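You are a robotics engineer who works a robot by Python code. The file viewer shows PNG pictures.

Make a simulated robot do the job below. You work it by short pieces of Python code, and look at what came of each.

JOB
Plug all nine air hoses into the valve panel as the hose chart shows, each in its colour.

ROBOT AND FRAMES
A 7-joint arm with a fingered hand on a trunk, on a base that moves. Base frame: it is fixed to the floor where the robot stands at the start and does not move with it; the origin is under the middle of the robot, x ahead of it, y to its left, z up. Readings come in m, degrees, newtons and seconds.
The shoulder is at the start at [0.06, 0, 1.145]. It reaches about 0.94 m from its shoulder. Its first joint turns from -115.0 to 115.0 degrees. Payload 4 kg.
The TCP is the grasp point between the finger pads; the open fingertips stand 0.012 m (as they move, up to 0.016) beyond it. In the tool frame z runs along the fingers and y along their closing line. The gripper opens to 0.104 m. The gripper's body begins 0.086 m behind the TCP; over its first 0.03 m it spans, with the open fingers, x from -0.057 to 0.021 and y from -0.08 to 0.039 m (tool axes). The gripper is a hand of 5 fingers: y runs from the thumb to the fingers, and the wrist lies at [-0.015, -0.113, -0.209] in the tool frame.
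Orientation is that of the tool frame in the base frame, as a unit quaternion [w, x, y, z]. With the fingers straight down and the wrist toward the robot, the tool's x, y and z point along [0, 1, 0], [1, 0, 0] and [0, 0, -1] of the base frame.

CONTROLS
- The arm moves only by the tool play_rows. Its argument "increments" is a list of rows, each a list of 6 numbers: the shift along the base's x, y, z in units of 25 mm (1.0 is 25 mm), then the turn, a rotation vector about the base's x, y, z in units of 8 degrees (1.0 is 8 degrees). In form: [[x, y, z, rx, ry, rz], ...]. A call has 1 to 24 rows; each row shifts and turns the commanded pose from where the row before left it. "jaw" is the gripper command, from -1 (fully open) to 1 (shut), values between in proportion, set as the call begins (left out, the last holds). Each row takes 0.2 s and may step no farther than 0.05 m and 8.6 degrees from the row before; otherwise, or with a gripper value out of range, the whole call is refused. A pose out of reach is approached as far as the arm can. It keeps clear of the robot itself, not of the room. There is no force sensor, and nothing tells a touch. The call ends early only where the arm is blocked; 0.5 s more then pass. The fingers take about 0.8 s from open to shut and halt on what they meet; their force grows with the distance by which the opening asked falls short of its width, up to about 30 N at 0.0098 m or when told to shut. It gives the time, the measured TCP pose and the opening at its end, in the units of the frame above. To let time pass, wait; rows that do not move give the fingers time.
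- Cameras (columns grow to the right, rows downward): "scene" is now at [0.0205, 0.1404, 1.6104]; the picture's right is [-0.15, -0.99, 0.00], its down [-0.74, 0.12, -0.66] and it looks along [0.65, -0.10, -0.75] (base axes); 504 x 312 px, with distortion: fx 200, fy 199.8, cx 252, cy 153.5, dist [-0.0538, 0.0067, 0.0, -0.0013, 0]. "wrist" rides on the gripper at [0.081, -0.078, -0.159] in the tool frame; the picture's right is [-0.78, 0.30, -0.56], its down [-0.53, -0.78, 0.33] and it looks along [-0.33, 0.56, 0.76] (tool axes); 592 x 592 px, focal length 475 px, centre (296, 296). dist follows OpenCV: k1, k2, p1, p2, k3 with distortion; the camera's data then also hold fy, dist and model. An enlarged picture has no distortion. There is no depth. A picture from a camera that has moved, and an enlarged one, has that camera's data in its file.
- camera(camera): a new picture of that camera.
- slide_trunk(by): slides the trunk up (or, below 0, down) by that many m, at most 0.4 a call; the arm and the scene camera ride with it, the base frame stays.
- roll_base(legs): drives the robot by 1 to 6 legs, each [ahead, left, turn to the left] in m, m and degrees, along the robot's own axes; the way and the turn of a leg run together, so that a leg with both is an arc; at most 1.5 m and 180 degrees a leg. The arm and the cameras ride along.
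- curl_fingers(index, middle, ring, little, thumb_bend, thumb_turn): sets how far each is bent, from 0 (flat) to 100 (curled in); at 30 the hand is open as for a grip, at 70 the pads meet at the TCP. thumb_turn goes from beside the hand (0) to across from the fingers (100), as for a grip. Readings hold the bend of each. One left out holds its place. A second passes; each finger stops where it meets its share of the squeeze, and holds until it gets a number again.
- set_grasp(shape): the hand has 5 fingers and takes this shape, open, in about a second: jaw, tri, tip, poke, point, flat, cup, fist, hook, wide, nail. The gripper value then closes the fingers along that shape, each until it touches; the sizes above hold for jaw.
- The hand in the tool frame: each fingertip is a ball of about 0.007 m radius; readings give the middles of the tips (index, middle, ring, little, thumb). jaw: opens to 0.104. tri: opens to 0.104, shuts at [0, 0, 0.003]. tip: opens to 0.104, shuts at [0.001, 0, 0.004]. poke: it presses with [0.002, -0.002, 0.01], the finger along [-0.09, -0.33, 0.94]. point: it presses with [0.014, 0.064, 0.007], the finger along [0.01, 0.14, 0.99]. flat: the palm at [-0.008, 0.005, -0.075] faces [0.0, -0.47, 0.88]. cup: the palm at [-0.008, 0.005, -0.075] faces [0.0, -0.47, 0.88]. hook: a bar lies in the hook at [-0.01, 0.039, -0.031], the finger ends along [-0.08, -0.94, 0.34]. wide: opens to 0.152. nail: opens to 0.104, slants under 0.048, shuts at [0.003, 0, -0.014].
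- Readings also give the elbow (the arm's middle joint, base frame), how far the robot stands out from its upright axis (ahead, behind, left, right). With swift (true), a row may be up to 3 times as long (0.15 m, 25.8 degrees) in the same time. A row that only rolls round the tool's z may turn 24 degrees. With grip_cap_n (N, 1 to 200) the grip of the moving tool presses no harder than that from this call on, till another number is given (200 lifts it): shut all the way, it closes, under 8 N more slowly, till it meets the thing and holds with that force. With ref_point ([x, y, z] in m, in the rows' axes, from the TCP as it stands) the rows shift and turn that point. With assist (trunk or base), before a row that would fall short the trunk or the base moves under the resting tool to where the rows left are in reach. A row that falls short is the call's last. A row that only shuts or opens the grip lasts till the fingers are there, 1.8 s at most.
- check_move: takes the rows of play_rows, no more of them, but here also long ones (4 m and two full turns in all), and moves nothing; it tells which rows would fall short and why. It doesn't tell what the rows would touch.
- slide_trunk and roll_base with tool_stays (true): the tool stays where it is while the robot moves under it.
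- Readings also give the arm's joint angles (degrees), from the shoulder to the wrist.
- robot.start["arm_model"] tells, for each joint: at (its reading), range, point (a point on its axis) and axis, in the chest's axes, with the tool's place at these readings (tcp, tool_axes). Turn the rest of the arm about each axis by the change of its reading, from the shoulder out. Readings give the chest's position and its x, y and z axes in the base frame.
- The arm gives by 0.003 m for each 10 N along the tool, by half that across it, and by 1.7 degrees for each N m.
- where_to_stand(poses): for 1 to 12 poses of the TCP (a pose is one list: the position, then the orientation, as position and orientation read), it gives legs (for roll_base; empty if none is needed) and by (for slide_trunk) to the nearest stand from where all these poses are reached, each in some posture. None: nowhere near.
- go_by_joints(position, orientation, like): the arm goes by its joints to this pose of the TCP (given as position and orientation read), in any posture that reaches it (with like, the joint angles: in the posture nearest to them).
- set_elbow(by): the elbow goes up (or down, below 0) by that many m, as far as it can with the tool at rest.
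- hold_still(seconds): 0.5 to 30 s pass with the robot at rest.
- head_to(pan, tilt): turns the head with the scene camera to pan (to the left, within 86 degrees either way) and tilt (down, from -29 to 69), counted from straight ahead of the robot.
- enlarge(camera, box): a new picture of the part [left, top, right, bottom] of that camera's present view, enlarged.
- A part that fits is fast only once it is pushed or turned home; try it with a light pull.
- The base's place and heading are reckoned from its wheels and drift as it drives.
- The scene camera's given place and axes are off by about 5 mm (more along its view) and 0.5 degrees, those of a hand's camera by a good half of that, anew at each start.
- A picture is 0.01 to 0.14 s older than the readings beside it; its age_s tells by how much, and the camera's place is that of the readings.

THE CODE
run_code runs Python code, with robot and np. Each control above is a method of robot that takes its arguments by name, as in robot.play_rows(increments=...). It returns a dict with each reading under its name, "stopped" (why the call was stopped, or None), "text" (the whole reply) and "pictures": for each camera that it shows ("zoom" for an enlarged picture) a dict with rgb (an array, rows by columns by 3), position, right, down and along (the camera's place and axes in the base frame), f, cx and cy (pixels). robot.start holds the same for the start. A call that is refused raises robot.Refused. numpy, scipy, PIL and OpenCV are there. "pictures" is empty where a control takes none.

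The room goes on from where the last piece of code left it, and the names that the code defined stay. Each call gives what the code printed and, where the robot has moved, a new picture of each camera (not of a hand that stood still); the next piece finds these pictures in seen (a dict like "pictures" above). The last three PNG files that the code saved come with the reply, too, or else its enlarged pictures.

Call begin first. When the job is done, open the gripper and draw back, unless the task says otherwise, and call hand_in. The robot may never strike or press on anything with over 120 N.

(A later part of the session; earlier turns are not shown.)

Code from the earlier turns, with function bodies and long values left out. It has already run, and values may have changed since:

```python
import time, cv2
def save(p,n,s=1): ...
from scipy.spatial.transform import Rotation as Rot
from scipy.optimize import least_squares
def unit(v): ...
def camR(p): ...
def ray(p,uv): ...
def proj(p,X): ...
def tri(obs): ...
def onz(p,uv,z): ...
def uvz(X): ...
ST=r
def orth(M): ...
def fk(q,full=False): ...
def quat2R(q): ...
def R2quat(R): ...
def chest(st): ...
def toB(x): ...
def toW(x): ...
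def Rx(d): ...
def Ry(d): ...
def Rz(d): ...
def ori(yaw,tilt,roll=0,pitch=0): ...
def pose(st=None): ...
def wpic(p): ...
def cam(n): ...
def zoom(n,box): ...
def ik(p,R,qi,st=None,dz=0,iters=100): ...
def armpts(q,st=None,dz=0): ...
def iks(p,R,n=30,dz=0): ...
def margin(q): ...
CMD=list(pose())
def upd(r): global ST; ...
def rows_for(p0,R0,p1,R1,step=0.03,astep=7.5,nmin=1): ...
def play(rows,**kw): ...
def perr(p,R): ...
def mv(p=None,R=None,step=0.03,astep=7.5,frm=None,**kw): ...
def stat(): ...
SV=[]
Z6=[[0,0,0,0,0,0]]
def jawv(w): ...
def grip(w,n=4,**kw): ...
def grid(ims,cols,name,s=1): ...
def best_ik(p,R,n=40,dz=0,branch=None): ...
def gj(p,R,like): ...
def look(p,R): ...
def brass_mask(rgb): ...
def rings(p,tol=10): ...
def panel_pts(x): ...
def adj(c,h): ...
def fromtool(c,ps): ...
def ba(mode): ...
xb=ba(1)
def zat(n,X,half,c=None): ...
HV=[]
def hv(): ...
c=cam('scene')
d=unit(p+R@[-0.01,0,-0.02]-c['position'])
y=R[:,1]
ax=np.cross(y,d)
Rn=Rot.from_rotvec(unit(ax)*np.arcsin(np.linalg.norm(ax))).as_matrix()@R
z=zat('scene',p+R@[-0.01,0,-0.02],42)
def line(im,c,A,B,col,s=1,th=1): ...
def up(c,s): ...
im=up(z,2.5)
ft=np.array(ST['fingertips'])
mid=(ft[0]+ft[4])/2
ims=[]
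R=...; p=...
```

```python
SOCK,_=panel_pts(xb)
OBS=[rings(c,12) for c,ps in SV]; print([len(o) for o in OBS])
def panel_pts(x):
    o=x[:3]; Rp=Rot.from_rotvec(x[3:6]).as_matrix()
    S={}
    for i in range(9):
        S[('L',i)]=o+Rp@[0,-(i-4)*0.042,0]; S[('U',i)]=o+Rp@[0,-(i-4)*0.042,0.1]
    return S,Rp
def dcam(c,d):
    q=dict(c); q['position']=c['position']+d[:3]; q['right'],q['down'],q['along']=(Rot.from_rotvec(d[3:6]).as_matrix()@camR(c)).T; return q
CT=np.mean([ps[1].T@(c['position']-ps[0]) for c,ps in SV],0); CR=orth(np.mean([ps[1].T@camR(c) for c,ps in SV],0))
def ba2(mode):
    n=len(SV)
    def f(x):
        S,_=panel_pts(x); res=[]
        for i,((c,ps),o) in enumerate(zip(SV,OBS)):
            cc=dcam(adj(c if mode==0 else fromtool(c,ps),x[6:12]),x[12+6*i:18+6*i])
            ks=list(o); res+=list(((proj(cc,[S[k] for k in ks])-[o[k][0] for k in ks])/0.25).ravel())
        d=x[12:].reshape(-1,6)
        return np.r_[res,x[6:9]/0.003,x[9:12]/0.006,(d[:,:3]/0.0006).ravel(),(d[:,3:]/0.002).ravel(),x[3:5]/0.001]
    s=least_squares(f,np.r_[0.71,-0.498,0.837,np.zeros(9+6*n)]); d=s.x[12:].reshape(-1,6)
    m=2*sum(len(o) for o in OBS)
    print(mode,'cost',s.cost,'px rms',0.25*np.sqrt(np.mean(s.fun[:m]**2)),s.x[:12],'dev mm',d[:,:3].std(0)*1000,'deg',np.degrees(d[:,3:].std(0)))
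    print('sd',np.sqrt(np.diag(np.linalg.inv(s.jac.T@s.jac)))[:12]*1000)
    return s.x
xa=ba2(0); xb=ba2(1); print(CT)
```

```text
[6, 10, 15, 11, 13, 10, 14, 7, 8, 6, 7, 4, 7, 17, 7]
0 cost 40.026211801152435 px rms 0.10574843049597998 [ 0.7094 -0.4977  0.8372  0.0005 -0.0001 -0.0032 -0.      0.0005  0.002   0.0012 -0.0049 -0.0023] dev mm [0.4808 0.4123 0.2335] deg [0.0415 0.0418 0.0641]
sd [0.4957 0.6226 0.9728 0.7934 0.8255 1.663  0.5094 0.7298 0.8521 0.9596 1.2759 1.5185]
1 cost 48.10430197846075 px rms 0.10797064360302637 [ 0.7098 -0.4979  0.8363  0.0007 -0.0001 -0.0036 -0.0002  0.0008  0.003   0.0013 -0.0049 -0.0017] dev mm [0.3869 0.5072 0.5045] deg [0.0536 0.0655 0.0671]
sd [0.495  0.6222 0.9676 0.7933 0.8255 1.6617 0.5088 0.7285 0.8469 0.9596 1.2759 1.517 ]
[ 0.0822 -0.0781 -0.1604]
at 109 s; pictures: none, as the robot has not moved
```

```python
PAN=xa[:6].copy(); PAN[3:5]=0; HC=xa[6:12].copy(); SOCK,RP=panel_pts(PAN)
CTt=CT+CR@xb[6:9]; CRt=CR@Rot.from_rotvec(xb[9:12]).as_matrix()
def wcam(): return adj(cam('wrist'),HC)
def wzoom(box): return adj(zoom('wrist',box),HC)
def wzat(X,half,c=None):
    c=c or wcam(); uv=proj(c,X); x=np.clip(uv[0],half,592-half); y=np.clip(uv[1],half,592-half)
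    return wzoom([x-half,y-half,x+half,y+half])
# R1 plug tip from earlier views
c2=adj(SV[2][0],HC); c3=adj(SV[3][0],HC); c4=adj(SV[4][0],HC)
print(tri([(c2,(140,473)),(c3,(833-592,304)),(c4,(80,985-592))]))
print(tri([(c2,(193,488)),(c3,(869-592,329)),(c4,(98,1028-592))]))
Xp=tri([(c2,(175,483)),(c3,(855-592,320)),(c4,(91,1013-592))])[0]; print(Xp)
PV=[]
for p,R in [([0.60,-0.31,0.84],ori(0,35)),([0.60,-0.36,0.83],ori(45,35)),([0.60,-0.30,0.83],ori(10,15,roll=-20))]:
    mv(p,R); upd(robot.hold_still(seconds=0.5)); c=wcam(); z=wzat(Xp,70,c); PV.append((c,z,pose())); stat()
grid([v[1] for v in PV],2,'a.png')
```

```text
(array([ 0.6915, -0.3069,  0.7877]), array([0.0008, 0.0009, 0.0005]))
(array([ 0.651 , -0.3065,  0.791 ]), array([0.0004, 0.0004, 0.0001]))
[ 0.6647 -0.3063  0.7903]
p [ 0.6011 -0.3108  0.8398] err mm [ 1.1 -0.8 -0.2] deg [-0.   0.2  0. ] q [-3.3, 64.6, 26.4, 93.9, 81.7, -65.9, 14.9] w 0.0351 chest z 1.145
p [ 0.5996 -0.36    0.8316] err mm [-0.4 -0.   1.6] deg [-0.   0.2  0.2] q [16.4, 59.9, 19.4, 109.0, 18.5, -39.3, 22.5] w 0.0351 chest z 1.146
p [ 0.5999 -0.2995  0.8287] err mm [-0.1  0.5 -1.3] deg [-0.3 -0.1  0.2] q [-16.8, 69.9, 16.3, 79.9, 96.7, -75.6, -15.9] w 0.0351 chest z 1.1463
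at 117 s; pictures: scene, wrist, a.png
```

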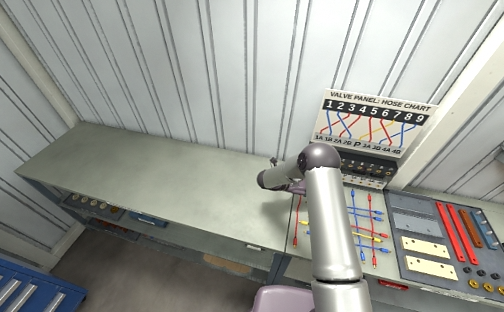

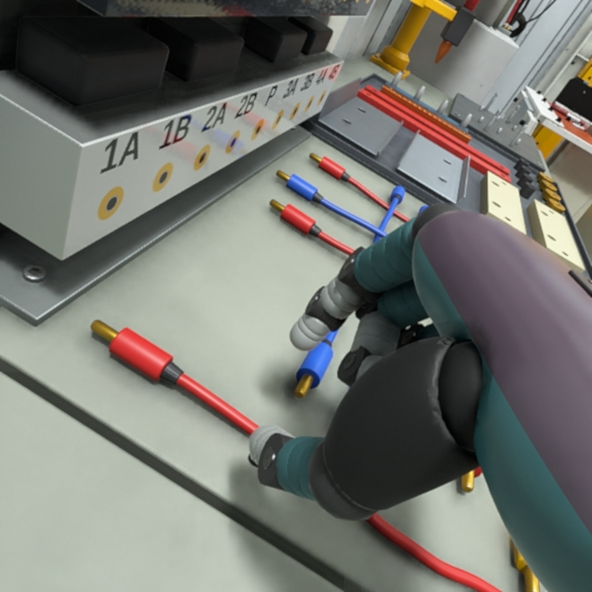

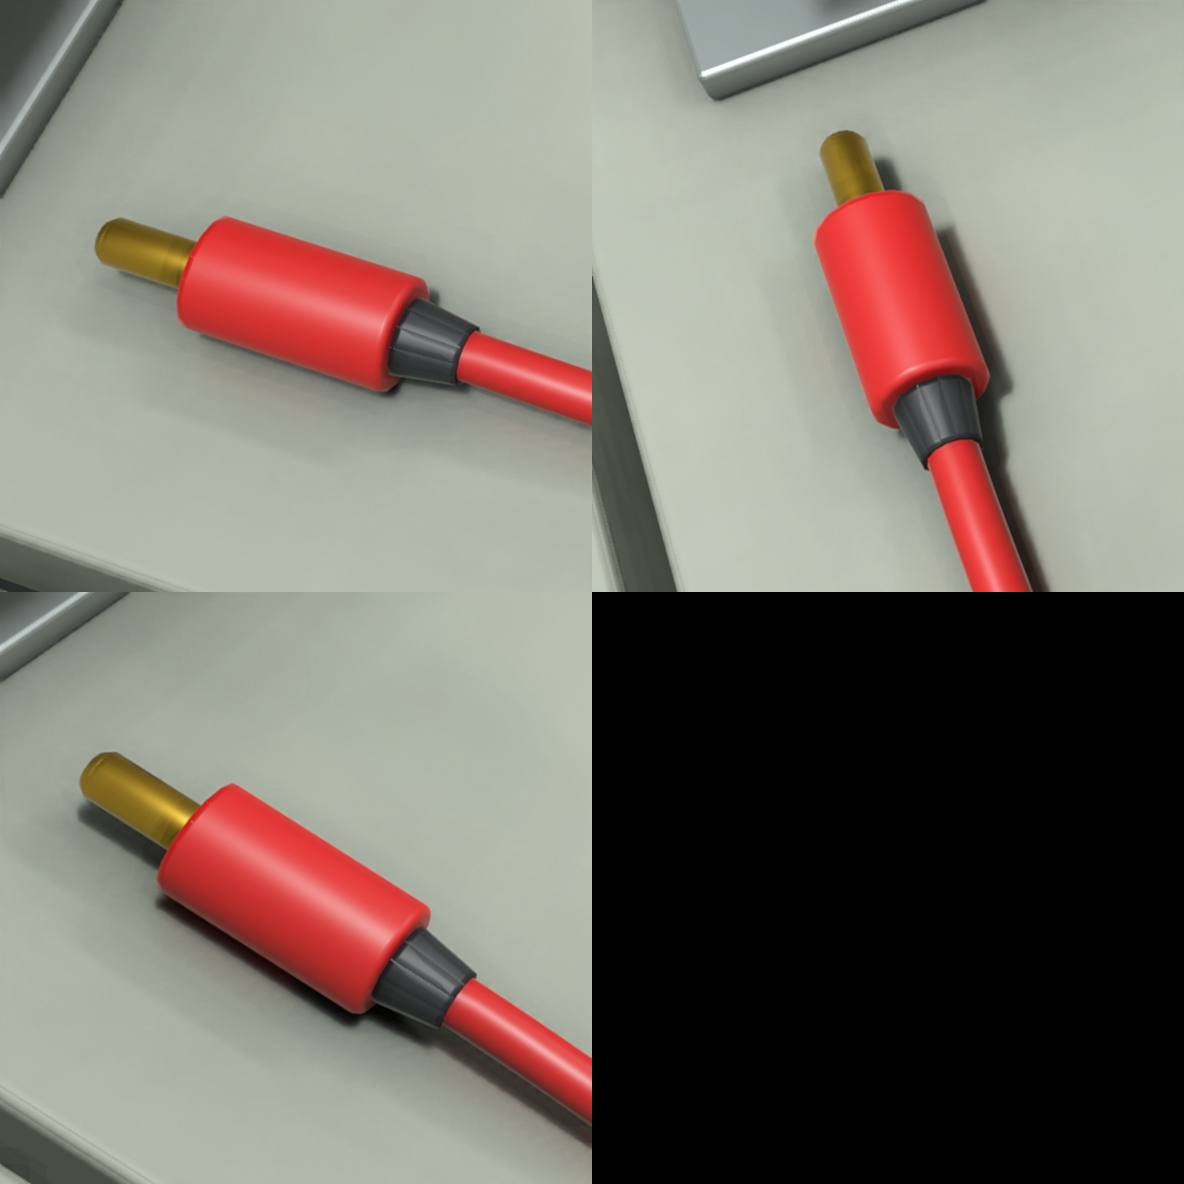

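```python
from scipy.ndimage import map_coordinates, gaussian_filter
from scipy.spatial import ConvexHull
def score(rgb,col):
    f=rgb.astype(float); R,G,B=f[...,0],f[...,1],f[...,2]
    if col=='r': s=(R-np.maximum(G,B))
    elif col=='b': s=(B-np.maximum(R,G*0.9))
    elif col=='y': s=(np.minimum(R,G*1.2)-B)
    elif col=='s': s=(np.minimum(R,G*1.3)-B)
    return gaussian_filter(s,0.8)
DIM=np.array([0.0075,0.026,0.0033,0.014,0.001,0.0012])  # rb,Lb,rs,Ls,chamfer body, chamfer stem
def basis(a):
    e1=unit(np.cross(a,[0,0,1.]) if abs(a[2])<0.9 else np.cross(a,[1.,0,0])); return e1,np.cross(a,e1)
TH=np.linspace(0,2*np.pi,72,endpoint=False)
def prof(D):
    rb,Lb,rs,Ls,cb,cs=D
    return [np.array([(-Lb/2,rb-cb),(-Lb/2+cb,rb),(Lb/2-cb,rb),(Lb/2,rb-cb)]),np.array([(Lb/2,rs),(Lb/2+Ls-cs,rs),(Lb/2+Ls,rs-cs)])]
def ringpts(C,a,pr,e1=None):
    e1=basis(a)[0] if e1 is None else unit(e1-a*(e1@a)); e2=np.cross(a,e1)
    return np.concatenate([C+s*a+r*(np.outer(np.cos(TH),e1)+np.outer(np.sin(TH),e2)) for s,r in pr])
def sil(c,C,a,D,sp=5):
    out=[]; hulls=[]
    for part,pr in enumerate(prof(D)):
        uv=proj(c,ringpts(C,a,pr)); h=ConvexHull(uv).vertices; hulls.append(uv[h].astype(np.float32))
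        i0=h; i1=np.roll(h,-1); d=uv[i1]-uv[i0]; l=np.linalg.norm(d,axis=1); cum=np.r_[0,np.cumsum(l)]
        s=np.arange(0,cum[-1],sp); k=np.searchsorted(cum,s,side='right')-1; t=(s-cum[k])/l[k]
        n=np.c_[d[k,1],-d[k,0]]/l[k,None]; P=uv[i0[k]]+d[k]*t[:,None]
        out.append([part,i0[k],i1[k],t,P,n])
    # drop stem points near/inside body, body points near stem or collar
    col=proj(c,ringpts(C,a,[(-D[1]/2,0.0056),(-D[1]/2-0.009,0.004)])); col=col[ConvexHull(col).vertices].astype(np.float32)
    mm=c['f']/np.linalg.norm(C-c['position'])*0.001
    for o in out:
        others=[hulls[1-o[0]]]+([col] if o[0]==0 else [])
        keep=np.array([all(cv2.pointPolygonTest(hh,tuple(map(float,p)),True)<-0.5*mm for hh in others) for p in o[4]])
        for j in range(1,6): o[j]=o[j][keep]
    return out,mm
def edges(c,col,C,a,D,wmm,mask=None):
    if '_s' not in c: c['_s']={}
    S,mm=sil(c,C,a,D); res=[]
    for part,i0,i1,t,P,n in S:
        k=col if part==0 else 's'
        if k not in c['_s']: c['_s'][k]=score(c['rgb'],k)
        w=max(3,wmm*mm); o=np.arange(-w-3,w+3.01,0.5)
        Q=P[:,None]+o[None,:,None]*n[:,None]
        v=map_coordinates(c['_s'][k],[Q[...,1],Q[...,0]],order=1,mode='nearest')
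        g=(v[:,:-8]-v[:,8:]); oo=o[4:-4]
        j=np.argmax(g[:,1:-1]*np.exp(-0.5*(oo[1:-1]/(1.2*w))**2),1)+1; ii=np.arange(len(j))
        gm=g[ii,j]; den=g[ii,j-1]-2*gm+g[ii,j+1]
        off=oo[j]+np.clip(0.5*(g[ii,j-1]-g[ii,j+1])/np.where(den<-1e-6,den,-1e9),-1,1)*0.5
        E=P+off[:,None]*n; H,W_=c['rgb'].shape[:2]
        ok=(gm>(25 if part==0 else 12))&(E[:,0]>3)&(E[:,1]>3)&(E[:,0]<W_-4)&(E[:,1]<H-4)
        if mask is not None: ok&=~mask(c,P)
        res.append((part,i0[ok],i1[ok],t[ok],E[ok],n[ok]))
    return res,mm
def fitplug(views,col,C,a,D=None,prior=None,fitD=False,ws=(3,2,1.2,0.7,0.4,0.4),mask=None):
    D=(DIM if D is None else D).copy(); C=np.array(C,float); a=unit(a); nv=len(views); dv=np.zeros((nv,3))
    for w in ws:
        vs=[dict(v,position=v['position']+dv[i]) for i,v in enumerate(views)]
        for v,v0 in zip(vs,views): v['_s']=v0.setdefault('_s',{})
        ED=[edges(v,col,C,a,D,w,mask) for v in vs]; e1,e2=basis(a)
        def un(x): return C+x[:3]*1e-3,unit(a+e1*x[3]*0.05+e2*x[4]*0.05),(D+x[5:11]*1e-3 if fitD else D)
        def f(x,only=False):
            C_,a_,D_=un(x); r=[]; PP=[ringpts(C_,a_,pr,e1) for pr in prof(D_)]; ex=[]
            for i,(v,(ed,mm)) in enumerate(zip(vs,ED)):
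                if fitD:
                    dd=x[11+3*i:14+3*i]*1e-3; v=dict(v,position=v['position']+dd); ex+=list((dv[i]+dd)/0.0004)
                for part,i0,i1,t,E,n in ed:
                    if len(t)==0: continue
                    uv=proj(v,PP[part]); P=uv[i0]+(uv[i1]-uv[i0])*t[:,None]
                    r.append(((P-E)*n).sum(1)/mm)
            r=np.concatenate(r)
            if only: return r
            sc=max(0.08,w/4); r=np.sign(r)*sc*np.sqrt(np.log1p((r/sc)**2))/0.25
            return np.r_[r,ex,prior(C_,a_) if prior else []]
        s=least_squares(f,np.zeros(5+(6+3*nv if fitD else 0)),diff_step=None,max_nfev=25); r=f(s.x,True)
        C,a,D=un(s.x)
        if fitD: dv+=s.x[11:].reshape(-1,3)*1e-3
    cov=np.linalg.pinv(s.jac.T@s.jac)
    return dict(C=C,a=a,D=D,n=len(r),inl=int((abs(r)<0.15).sum()),med=float(np.median(abs(r))),ED=ED,dv=dv,sd=np.sqrt(np.diag(cov))[:5]*[1,1,1,2.86,2.86],views=vs)
def draw(c,F,k=0):
    im=c['rgb'].copy(); v=F['views'][k]
    for pr in prof(F['D']):
        uv=proj(v,ringpts(F['C'],F['a'],pr)); h=uv[ConvexHull(uv).vertices]
        cv2.polylines(im,[(h*16).astype(np.int32)],True,(0,255,0),1,cv2.LINE_AA,4)
    for e in F['ED'][k][0]:
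        for p in e[4]: cv2.circle(im,tuple((p*16).astype(int).tolist()),16,(255,0,255),-1,cv2.LINE_AA,4)
    return im
def pnp(c,quiet=False):
    o=rings(c,8); ks=list(o)
    if len(ks)<2: return np.zeros(6),0
    def f(d): return np.r_[((proj(dcam(c,d),[SOCK[k] for k in ks])-[o[k][0] for k in ks])*475/c['f']/0.2).ravel(),d[:3]/0.0006,d[3:]/0.0012]
    s=least_squares(f,np.zeros(6),x_scale=1e-3); return s.x,len(ks)
vs=[]
for c,z,ps in PV:
    d,n=pnp(c); print(d*1000,n); vs.append(dcam(z,d))
F=fitplug(vs,'r',[0.665,-0.3065,0.79],[1,0,0],fitD=True,ws=(3,3,2,1.2,0.7,0.4,0.4,0.4))
print({k:v for k,v in F.items() if k not in('ED','views')}, F['D']*1000)
grid([draw(v,F,k) for k,v in enumerate(vs)],2,'a.png')
```

```text
[ 0.0012  0.036   0.4051 -1.1789 -0.2138  0.6417] 4
[ 0.7683  0.0498  0.1132  0.2154 -0.6053  0.2834] 8
[-0.1043 -0.4043  0.1342 -0.1254  0.0006 -0.1171] 2
{'C': array([ 0.6643, -0.3067,  0.7889]), 'a': array([ 1.    , -0.0065,  0.003 ]), 'D': array([0.0069, 0.0258, 0.0028, 0.0139, 0.0003, 0.0009]), 'n': 438, 'inl': 434, 'med': 0.018221333472610013, 'dv': array([[ 0.    , -0.0001,  0.0001],
       [-0.0001,  0.0001,  0.0001],
       [ 0.0001, -0.    , -0.0001]]), 'sd': array([0.3692, 0.3187, 0.6717, 0.0992, 0.206 ])} [ 6.8865 25.7998  2.8265 13.8642  0.2686  0.9332]
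at 117 s; pictures: a.png
```

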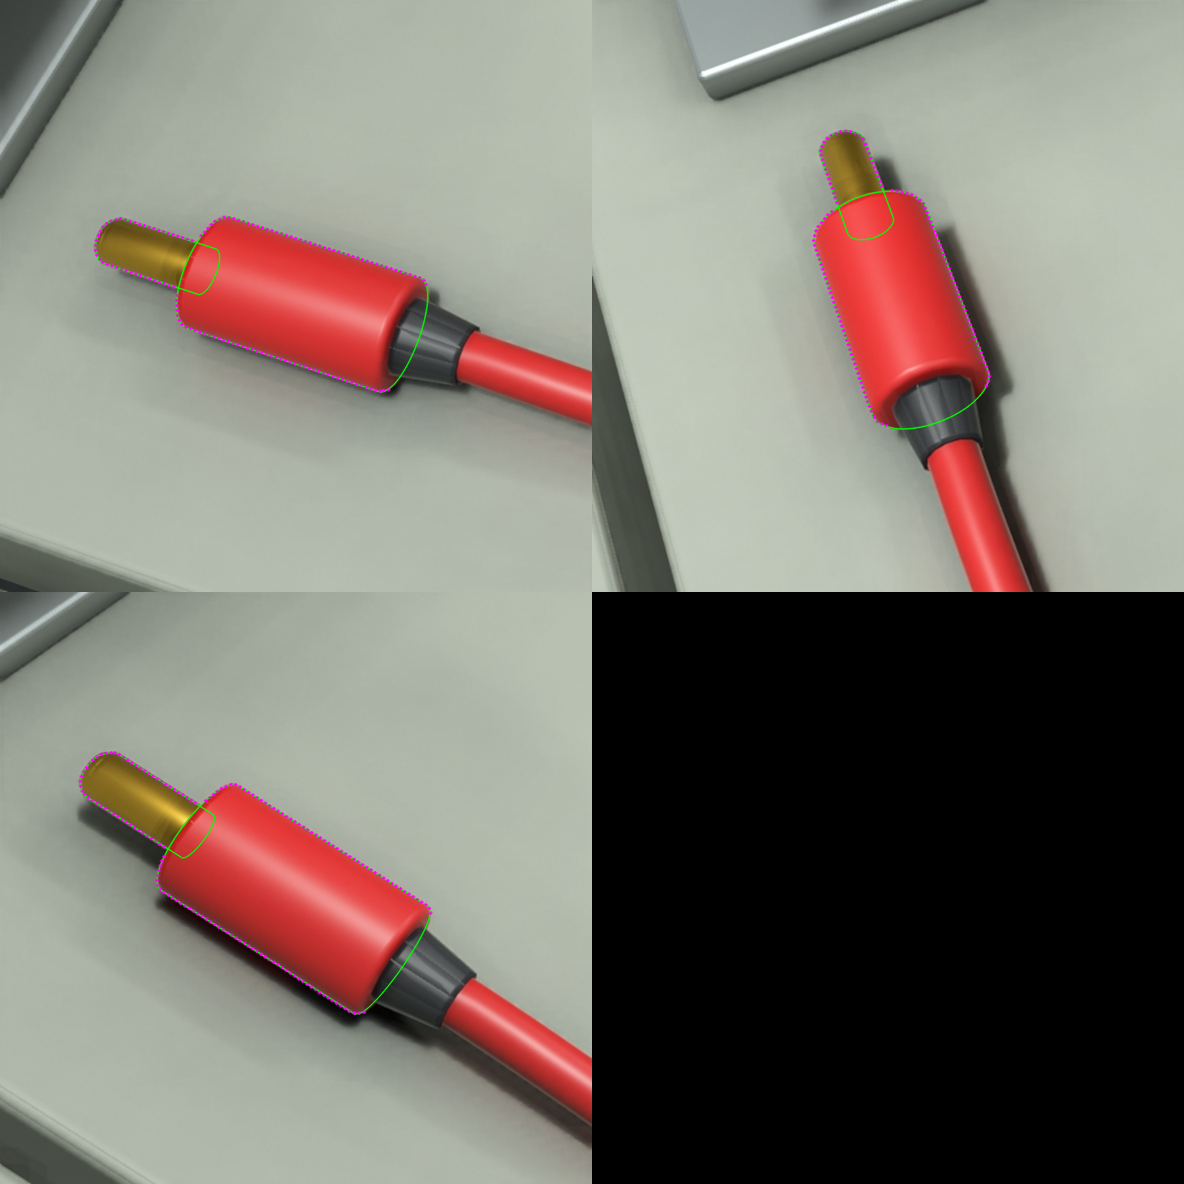

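```python
DIM=F['D'].copy(); ZP=0.789
for v in vs:
    G=fitplug([v],'r',F['C']+[0.001,0.001,0.002],[1,0.03,0.05]); print((G['C']-F['C'])*1000,G['a'],G['inl'],G['n'],G['sd'])
def meas():
    # best estimate of the true tool pose from the two independent readings
    c=wcam(); p,R=pose(); R2=camR(c)@CRt.T; Rm=orth(R*0.4+R2*0.6); p2=c['position']-Rm@CTt
    return c,0.5*(p+p2),Rm
def go(p=None,R=None,step=0.03,astep=7.5,**kw):
    return mv(CMD[0] if p is None else p,CMD[1] if R is None else R,step,astep,frm=tuple(CMD),**kw)
def sync(w=1.0):
    c,p,R=meas()
    if np.linalg.norm(p-CMD[0])>0.004: w=1.0
    CMD[:]=[CMD[0]+(p-CMD[0])*w,orth(CMD[1]*(1-w)+R*w)]; return c
def ortho(c,u0=0.30,u1=0.74,v0=-0.78,v1=-0.26,s=2000,z=0.787,gridl=True):
    vv,uu=np.meshgrid(v1-np.arange(int((v1-v0)*s))/s,u1-np.arange(int((u1-u0)*s))/s)
    X=np.c_[uu.ravel(),vv.ravel(),np.full(uu.size,z)]; uv=proj(c,X).astype(np.float32)
    uv[((X-c['position'])@c['along'])<0.02]=-10
    im=cv2.remap(c['rgb'],uv[:,0].reshape(uu.shape),uv[:,1].reshape(uu.shape),cv2.INTER_CUBIC)
    if gridl:
        for u in np.arange(np.ceil(u0/0.05)*0.05,u1,0.05):
            y=int((u1-u)*s); im[y,::4]=0; cv2.putText(im,'%.2f'%u,(2,y-2),0,0.45,(0,0,0),1,cv2.LINE_AA)
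        for v in np.arange(np.ceil(v0/0.05)*0.05,v1,0.05):
            x=min(int((v1-v)*s),im.shape[1]-1); im[::4,x]=0; cv2.putText(im,'%.2f'%v,(x+2,im.shape[0]-4),0,0.45,(0,0,0),1,cv2.LINE_AA)
    return im
sync()
go([0.52,-0.35,0.95],ori(0,35))
# overview pose: camera above the hoses, hand toward the right/front
def campose(cpos,R): return np.array(cpos)-R@CTt
Rov=ori(0,25,roll=15); pov=campose([0.50,-0.56,1.30],Rov); print(pov)
go(pov,Rov); c=sync(); stat(); save(ortho(c),'a.png')
```

```text
[ 0.1081  0.0067 -0.3538] [ 1.     -0.0057  0.0054] 144 144 [0.3414 0.2443 0.7518 0.2497 0.7125]
[ 0.2464 -0.1115 -0.229 ] [ 1.     -0.0058 -0.0015] 130 131 [0.4792 0.059  0.7318 0.1333 0.6291]
[-0.228   0.3677  0.5524] [ 1.     -0.0085  0.0012] 164 164 [0.1888 0.4107 0.5033 0.5063 0.6193]
[ 0.4933 -0.5887  1.109 ]
p [ 0.4952 -0.5895  1.1085] err mm [ 0.  -0.  -0.3] deg [0.1 0.  0. ] q [44.9, 12.9, 24.2, 107.6, 147.5, -36.4, -78.8] w 0.0351 chest z 1.1462
at 121 s; pictures: scene, wrist, a.png
```

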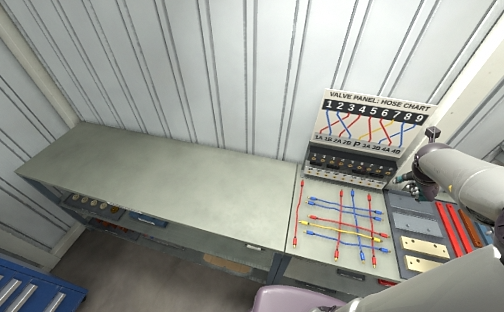

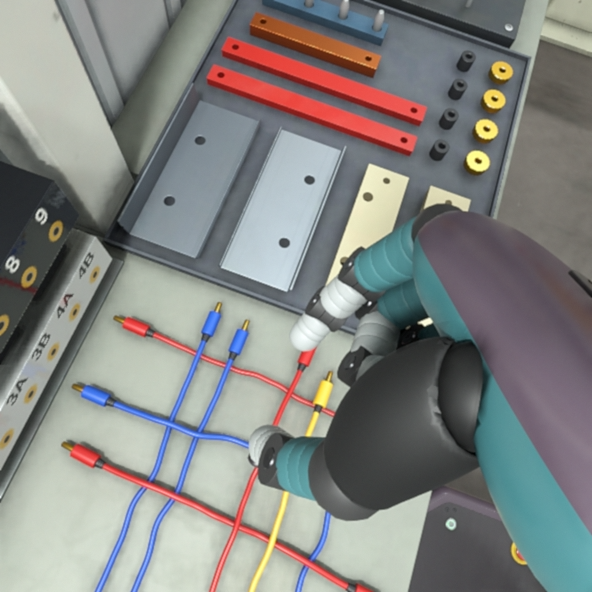

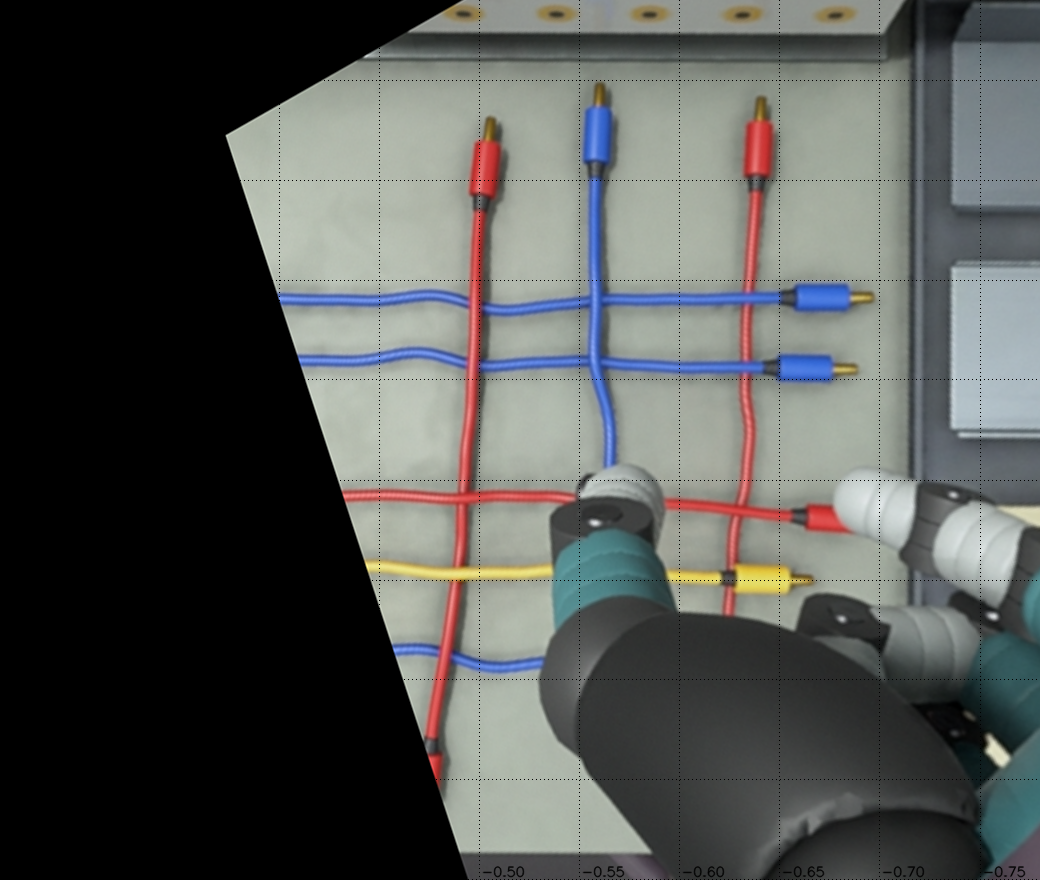

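```python
def aim(X,R,pix=(180,200),dist=0.6):
    d=R@CRt@unit([(pix[0]-296)/475.4,(pix[1]-296)/475.4,1]); return campose(np.array(X)-d*dist,R)
for R in [ori(30,15,roll=15),ori(20,10,roll=20),ori(0,10,roll=25),ori(40,0,roll=10)]:
    p=aim([0.51,-0.49,0.787],R,(190,185),0.62); q,e=ik(p,R,ST['joint angles']); print(p,q.round(),e)
Rov=ori(20,10,roll=20); pov=aim([0.51,-0.49,0.787],Rov,(190,185),0.62)
go(pov,Rov); c=sync(); stat(); save(ortho(c),'a.png')
```

```text
[ 0.2706 -0.3612  1.1521] [-12. -18.   1. 136. 161. -66. -96.] 0.14060742696648168
[ 0.3336 -0.3471  1.1815] [ -9. -18.   2. 120. 164. -69. -90.] 0.008211521307526799
[ 0.3931 -0.3305  1.197 ] [ -5.  -7.   7. 108. 164. -74. -71.] 0.01757162722225998
[ 0.2968 -0.3328  1.1572] [ -13.  -18.   10.  126.  156.  -68. -101.] 0.028969411106234858
p [ 0.3333 -0.347   1.1801] err mm [ 1.6  0.1 -1. ] deg [0. 0. 0.] q [85.6, 42.8, 131.7, 120.0, 130.4, -94.2, -52.3] w 0.0351 chest z 1.1445
at 126 s; pictures: scene, wrist, a.png
```

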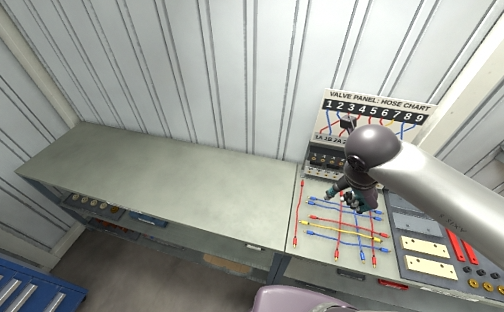

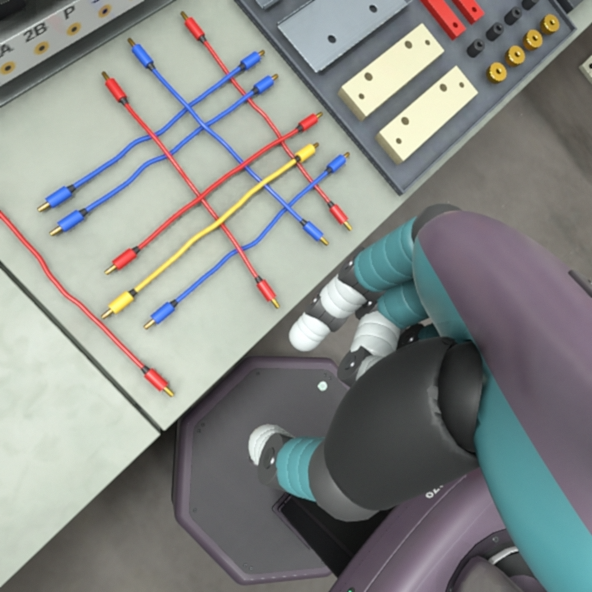

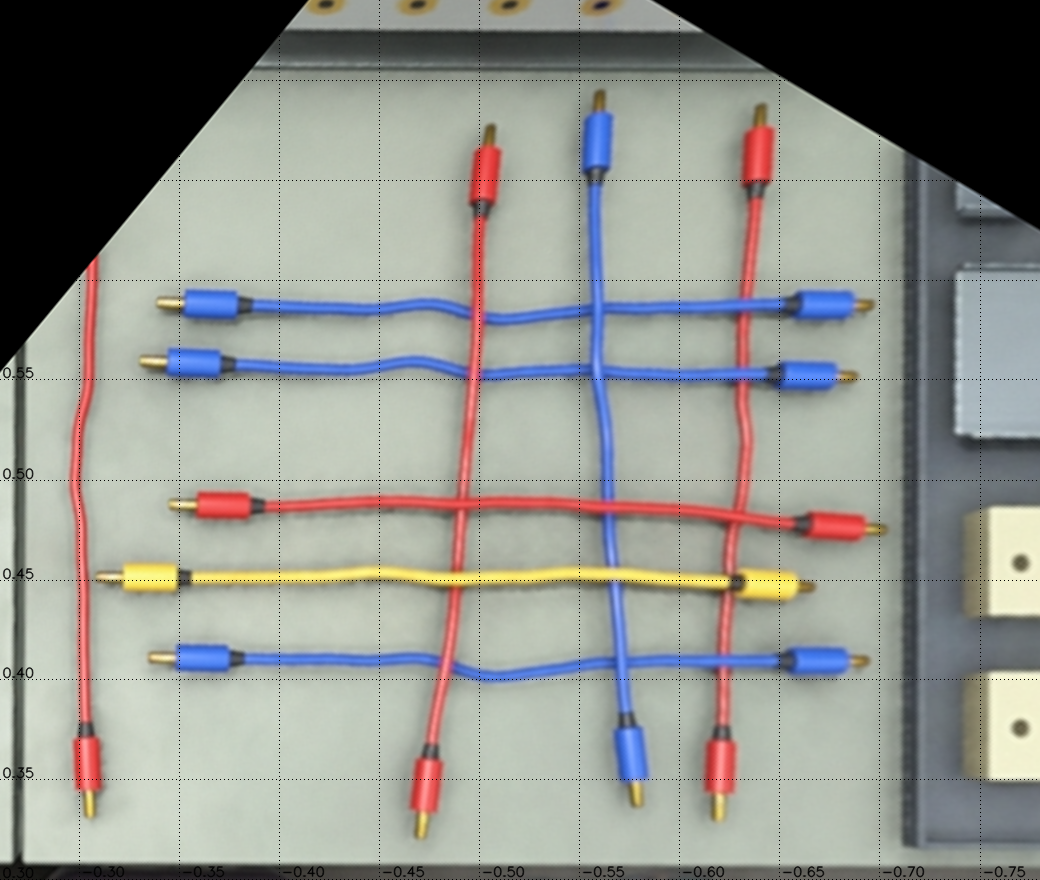

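```python
TILT=35
PIN=np.array([0.0004,-0.001,0.0038])
def tcp_for(X,R): return np.array(X)-R@PIN
def hdir(yaw): return np.array([np.cos(np.radians(yaw)),np.sin(np.radians(yaw)),0])
def yawof(a): return np.degrees(np.arctan2(a[1],a[0]))
p=[0.52,-0.36,1.0]; R=ori(0,35)
q,e=ik(p,R,[-15,30,5,120,95,-45,5]); print(q,e)
gj(p,R,q); sync(); stat()
def lookplug(C,yaw,col,back=0.035,upz=0.03,move=True,zs=0.001):
    R=ori(yaw,TILT)
    if move: go(tcp_for(np.array(C)-hdir(yaw)*back+[0,0,upz],R),R)
    c=sync(0.6); z=wzat(np.array(C)+hdir(yaw)*0.005,70,c)
    z['position']=CMD[0]+CMD[1]@CTt; z['right'],z['down'],z['along']=(CMD[1]@CRt).T
    pr=lambda C_,a_:[(C_[2]-C[2])/zs,a_[2]/0.05]
    F=fitplug([z],col,C,hdir(yaw),prior=pr,ws=(6,4,3,2,1.2,0.7,0.4,0.4))
    print('plug',F['C'],'yaw %.1f pitch %.1f'%(yawof(F['a']),np.degrees(np.arcsin(F['a'][2]))),'inl',F['inl'],F['n'])
    return F,z
grip(0.03)
go(tcp_for([0.62,-0.3067,0.88],R),R)
F,z=lookplug([0.6643,-0.3067,ZP],-0.4,'r'); stat(); save(draw(z,F),'a.png')
```

```text
[-16.0759  28.6862   5.7237 117.1348 102.7776 -50.7861   3.9387] 9.4646551846944e-08
p [ 0.5209 -0.3606  0.999 ] err mm [ 0.4 -0.3 -1.1] deg [ 0.1 -0.1 -0. ] q [-15.3, 28.7, 6.7, 117.4, 102.2, -51.3, 4.6] w 0.0351 chest z 1.1455
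plug [ 0.6652 -0.3059  0.7882] yaw -0.5 pitch 0.2 inl 155 156
p [ 0.6258 -0.306   0.8221] err mm [-0.2  0.5 -0.2] deg [ 0.1  0.1 -0. ] q [-19.3, 64.5, 4.2, 87.5, 97.4, -50.6, 11.9] w 0.0304 chest z 1.1433
at 134 s; pictures: scene, wrist, a.png
```

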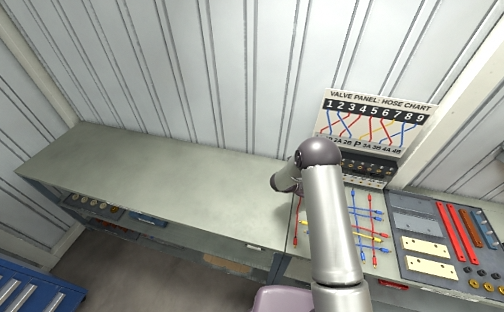

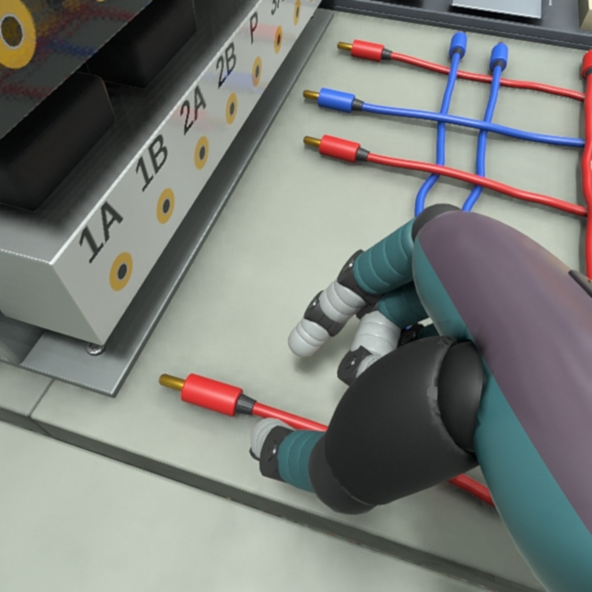

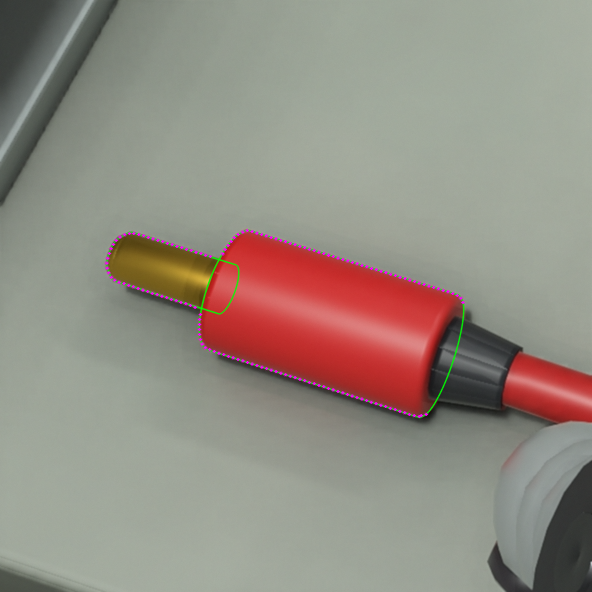

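```python
def toolcam(z):
    q=dict(z); q['position']=CTt.copy(); q['right'],q['down'],q['along']=CRt.T; q.pop('_s',None); return q
def handpic(half=70,ctr=None):
    A=np.array([np.cos(np.radians(TILT)),0,np.sin(np.radians(TILT))])
    uv=proj(dict(position=CTt,right=CRt[:,0],down=CRt[:,1],along=CRt[:,2],f=475.4,cx=296,cy=296),PIN+A*0.008 if ctr is None else ctr)
    return toolcam(zoom('wrist',[uv[0]-half,uv[1]-half,uv[0]+half,uv[1]+half]))
def drawtips(im,z):
    for i in(0,4):
        X=np.array(ST['fingertips'][i]); uv=proj(z,X); r=0.007*z['f']/np.linalg.norm(X-CTt)
        cv2.circle(im,tuple((uv*16).astype(int).tolist()),int(r*16),(0,255,255),1,cv2.LINE_AA,4)
    return im
C=F['C']; yaw=yawof(F['a']); R=ori(yaw,TILT); G=C-hdir(yaw)*0.0015
go(tcp_for(G+[0,0,0.02],R),R); go(tcp_for(G+[0,0,0.0012],R),R,step=0.007); stat()
z=handpic(); save(drawtips(z['rgb'].copy(),z),'a.png'); print(ST['fingertips'])
```

```text
p [ 0.6612 -0.3075  0.7928] err mm [-0.  -0.6  0.5] deg [0.2 0.1 0.3] q [-17.8, 71.4, 4.7, 77.4, 98.2, -50.7, 7.7] w 0.0304 chest z 1.1433
[[0.0007, 0.0226, 0.0039], [-0.0086, -0.0032, -0.047], [-0.0244, -0.0068, -0.0565], [-0.0363, -0.0081, -0.0616], [0.0, -0.0225, 0.0022]]
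at 136 s; pictures: scene, wrist, a.png
```

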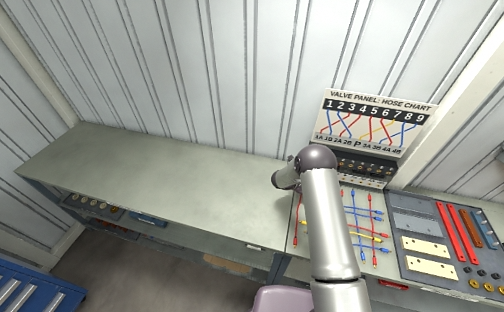

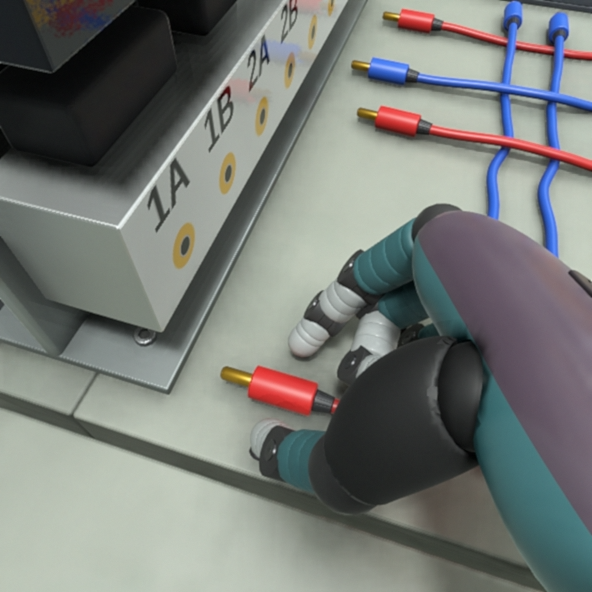

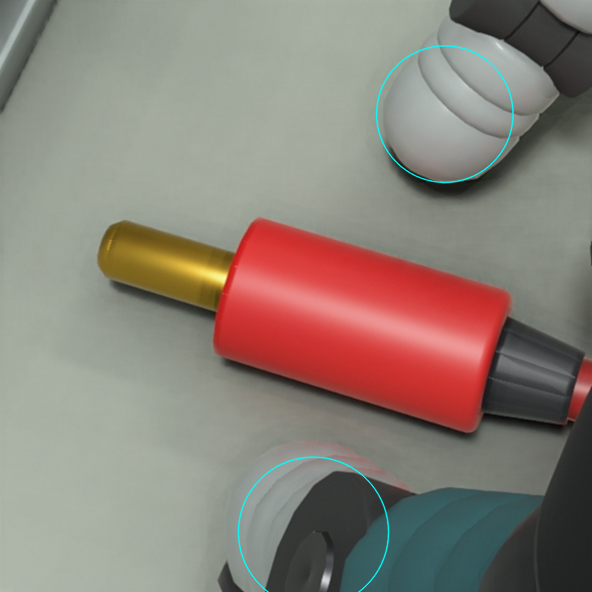

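```python
AT=np.array([np.cos(np.radians(TILT)),0,np.sin(np.radians(TILT))]); NT=np.array([AT[2],0,-AT[0]])  # forward, up in tool axes
def tipmask(c,P):
    m=np.zeros(len(P),bool); ft=np.array(ST['fingertips'])
    segs=[(ft[4],ft[4]+[0,-0.010,-0.022],0.0090),(ft[4]+[0,-0.010,-0.022],ft[4]+[0,-0.022,-0.05],0.011)]
    for A,B,r in segs:
        for t in np.linspace(0,1,8):
            X=A+(B-A)*t; uv=proj(c,X); m|=np.linalg.norm(P-uv,axis=1)<r*c['f']/np.linalg.norm(X-c['position'])
    return m
IH=None
def inhand(col,init=None,show=True,ws=(4,3,2,1.2,0.7,0.4,0.4)):
    global IH
    z=handpic(); C0,a0=init or (PIN+AT*0.0015-NT*0.001,AT)
    pr=lambda C_,a_:[(C_[1]-PIN[1])/0.003,a_[1]/0.2,((C_-PIN)@NT)/0.005]
    F=fitplug([z],col,C0,a0,prior=pr,ws=ws,mask=tipmask)
    d=(F['C']-PIN)*1000; a=F['a']
    print('inhand fwd %.1f side %.1f up %.1f | pitch %.1f side %.1f | inl %d/%d med %.3f w %.4f'%(d@AT,d[1],d@NT,np.degrees(np.arctan2(a@NT,a@AT)),np.degrees(np.arcsin(a[1])),F['inl'],F['n'],F['med'],ST['grip_width']))
    F['im']=drawtips(draw(z,F),z); IH=F; return F
r=upd(robot.play_rows(increments=Z6*4,jaw=1,grip_cap_n=15)); print(r['grip_width'],r['fingertips'],r['bend'])
F1=inhand('r')
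go(CMD[0]+[-0.005,0,0.02],step=0.008); stat(); print(ST['fingertips'])
F2=inhand('r',(F1['C'],F1['a']))
grid([F1['im'],F2['im']],2,'a.png')
```

```text
0.0071 [[0.0001, 0.0111, 0.0043], [-0.0084, -0.0037, -0.0527], [-0.024, -0.0071, -0.0619], [-0.036, -0.0076, -0.067], [0.0009, -0.0129, 0.0033]] [66.0, 97.0, 100.0, 100.0, 67.0, 100.0]
inhand fwd 0.9 side 0.6 up -1.4 | pitch 0.8 side 0.1 | inl 123/137 med 0.034 w 0.0071
p [ 0.6557 -0.3086  0.8115] err mm [-0.4 -1.8 -0.8] deg [0.1 0.2 0.2] q [-17.6, 68.2, 5.1, 80.3, 98.4, -51.0, 7.3] w 0.0068 chest z 1.1433
[[0.0001, 0.0111, 0.0043], [-0.0074, -0.0017, -0.059], [-0.0253, -0.0035, -0.0669], [-0.037, -0.005, -0.0697], [0.0007, -0.011, 0.0029]]
inhand fwd 0.6 side 0.9 up -2.0 | pitch 1.7 side -0.7 | inl 122/137 med 0.033 w 0.0068
at 139 s; pictures: scene, wrist, a.png
```

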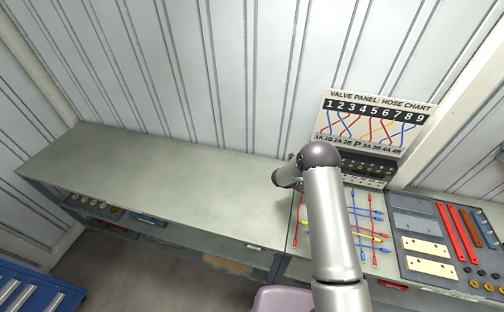

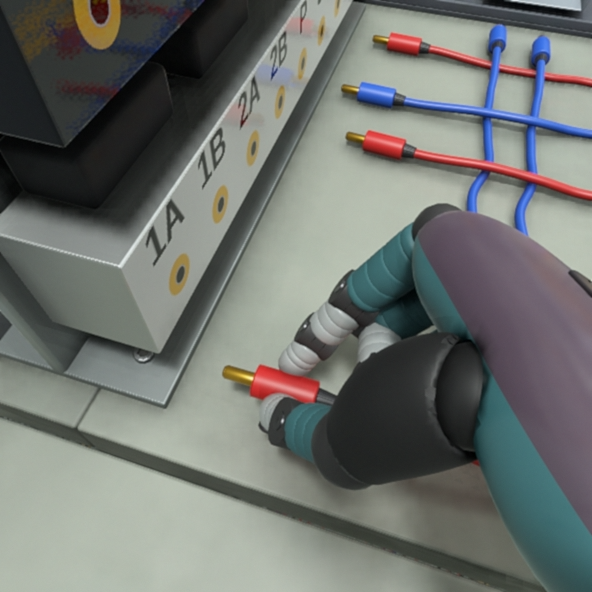

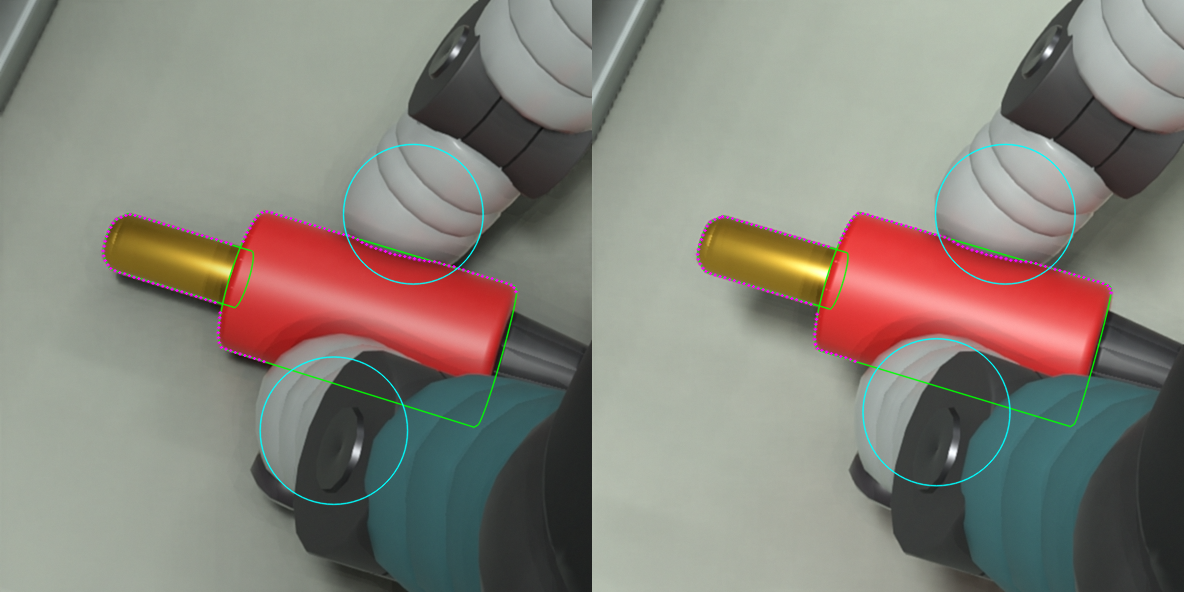

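```python
LN=['1A','1B','2A','2B','P','3A','3B','4A','4B']
def skey(n): return ('L',LN.index(n)) if n in LN else ('U',int(n)-1)
AW=RP@[1,0,0]; TIPL=0.027
def rotbetween(a,b):
    ax=np.cross(a,b); s=np.linalg.norm(ax)
    return np.eye(3) if s<1e-9 else Rot.from_rotvec(ax/s*np.arctan2(s,a@b)).as_matrix()
def inspose(n,gap,F=None,roll=0,off=(0,0)):
    F=F or IH; R0=RP@ori(0,TILT,roll); R=rotbetween(R0@F['a'],AW)@R0
    tip=SOCK[skey(n)]-AW*gap+RP@[0,off[0],off[1]]
    return tip-R@(F['C']+F['a']*TIPL),R
def syncp(w=0.7):
    c=sync(w); c=dict(c); c['position']=CMD[0]+CMD[1]@CTt; c['right'],c['down'],c['along']=(CMD[1]@CRt).T
    d,n=pnp(c); c2=dcam(c,d); R=camR(c2)@CRt.T; CMD[:]=[c2['position']-R@CTt,R]
    return c2,n,d
def tiperr(n,F=None):
    F=F or IH; tip=CMD[0]+CMD[1]@(F['C']+F['a']*TIPL); e=RP.T@(tip-SOCK[skey(n)])*1000; a=RP.T@CMD[1]@F['a']
    print('  tip rel socket u %.1f v %.1f z %.1f | yaw %.1f pitch %.1f'%(*e,yawof(a),np.degrees(np.arcsin(a[2]))))
    return e
go(*inspose('1A',0.02),step=0.012); 
c,n,d=syncp(); print(n,d*1000); F3=inhand('r',(IH['C'],IH['a'])); tiperr('1A')
go(*inspose('1A',0.006),step=0.008)
c,n,d=syncp(0.3); print(n,d*1000); F4=inhand('r',(IH['C'],IH['a'])); tiperr('1A'); stat()
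grid([F3['im'],F4['im']],2,'a.png')
```

```text
2 [-0.099  -0.3231  0.1845 -0.6888 -0.0163  0.5308]
inhand fwd 0.7 side 0.9 up -2.0 | pitch 3.9 side -0.5 | inl 124/139 med 0.029 w 0.0068
  tip rel socket u -20.1 v -0.8 z 1.6 | yaw -0.1 pitch 2.3
0 [0. 0. 0. 0. 0. 0.]
inhand fwd 1.1 side 0.8 up -1.8 | pitch 5.6 side 0.8 | inl 126/142 med 0.030 w 0.0068
  tip rel socket u -5.7 v -0.6 z 0.9 | yaw -1.4 pitch 1.6
p [ 0.6749 -0.33    0.8411] err mm [ 0.8 -0.3 -1.2] deg [ 0.1  0.1 -0. ] q [-12.8, 65.1, 7.8, 77.6, 103.5, -52.5, -5.1] w 0.0068 chest z 1.1433
at 142 s; pictures: scene, wrist, a.png
```

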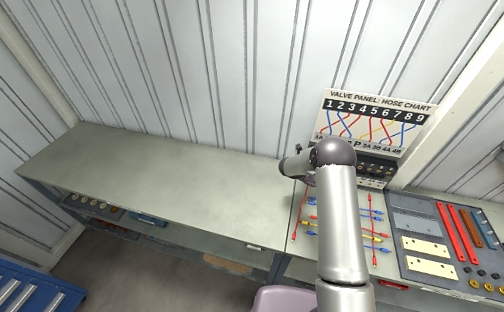

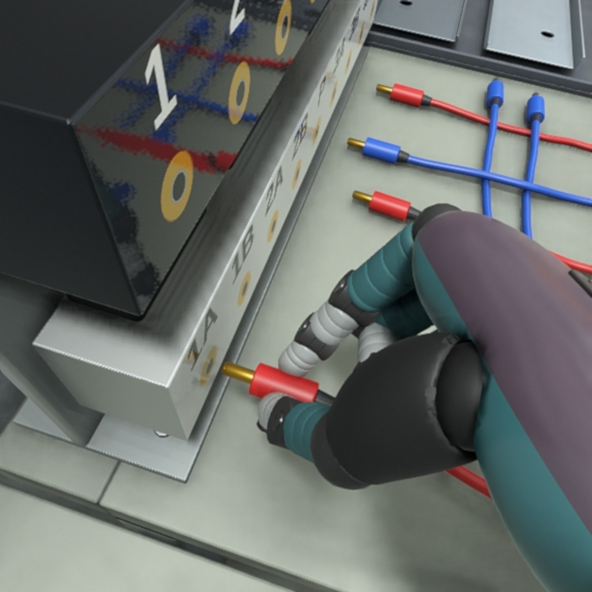

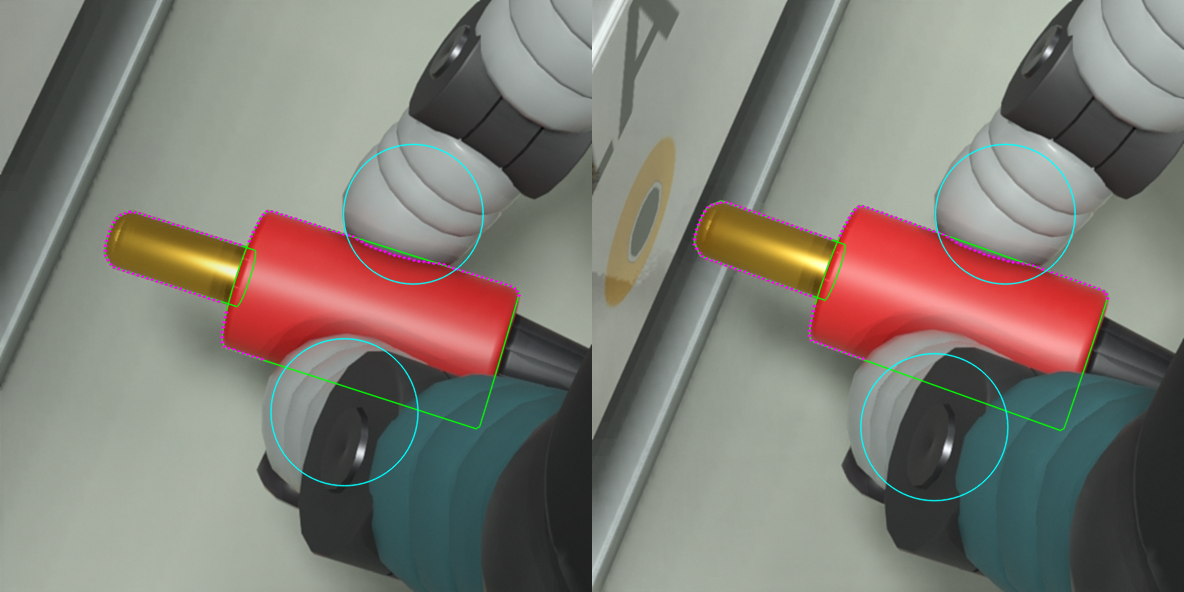

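```python
ims=[]
for k in range(2):
    upd(robot.hold_still(seconds=1.0)); print(ST['t']); ims.append(inhand('r',(IH['C'],IH['a']))['im'])
upd(robot.play_rows(increments=Z6*2,jaw=1,grip_cap_n=25)); print(ST['t']); ims.append(inhand('r',(IH['C'],IH['a']))['im'])
upd(robot.hold_still(seconds=1.0)); print(ST['t']); ims.append(inhand('r',(IH['C'],IH['a']))['im'])
print(ST['fingertips'])
grid(ims,2,'a.png',0.7)
```

```text
143.8
inhand fwd 1.1 side 0.8 up -1.8 | pitch 5.4 side 0.8 | inl 127/142 med 0.030 w 0.0068
145.7
inhand fwd 1.1 side 0.8 up -1.8 | pitch 5.7 side 0.8 | inl 127/143 med 0.030 w 0.0068
147.4
inhand fwd 1.6 side 0.6 up -1.7 | pitch 8.1 side -6.3 | inl 125/140 med 0.036 w 0.0068
148.8
inhand fwd 1.8 side 0.6 up -1.4 | pitch 8.3 side -4.9 | inl 123/139 med 0.037 w 0.0068
[[0.0018, 0.0103, 0.0042], [-0.0074, -0.0017, -0.059], [-0.0253, -0.0035, -0.0669], [-0.037, -0.005, -0.0697], [0.0019, -0.0119, 0.0028]]
at 149 s; pictures: scene, wrist, a.png
```

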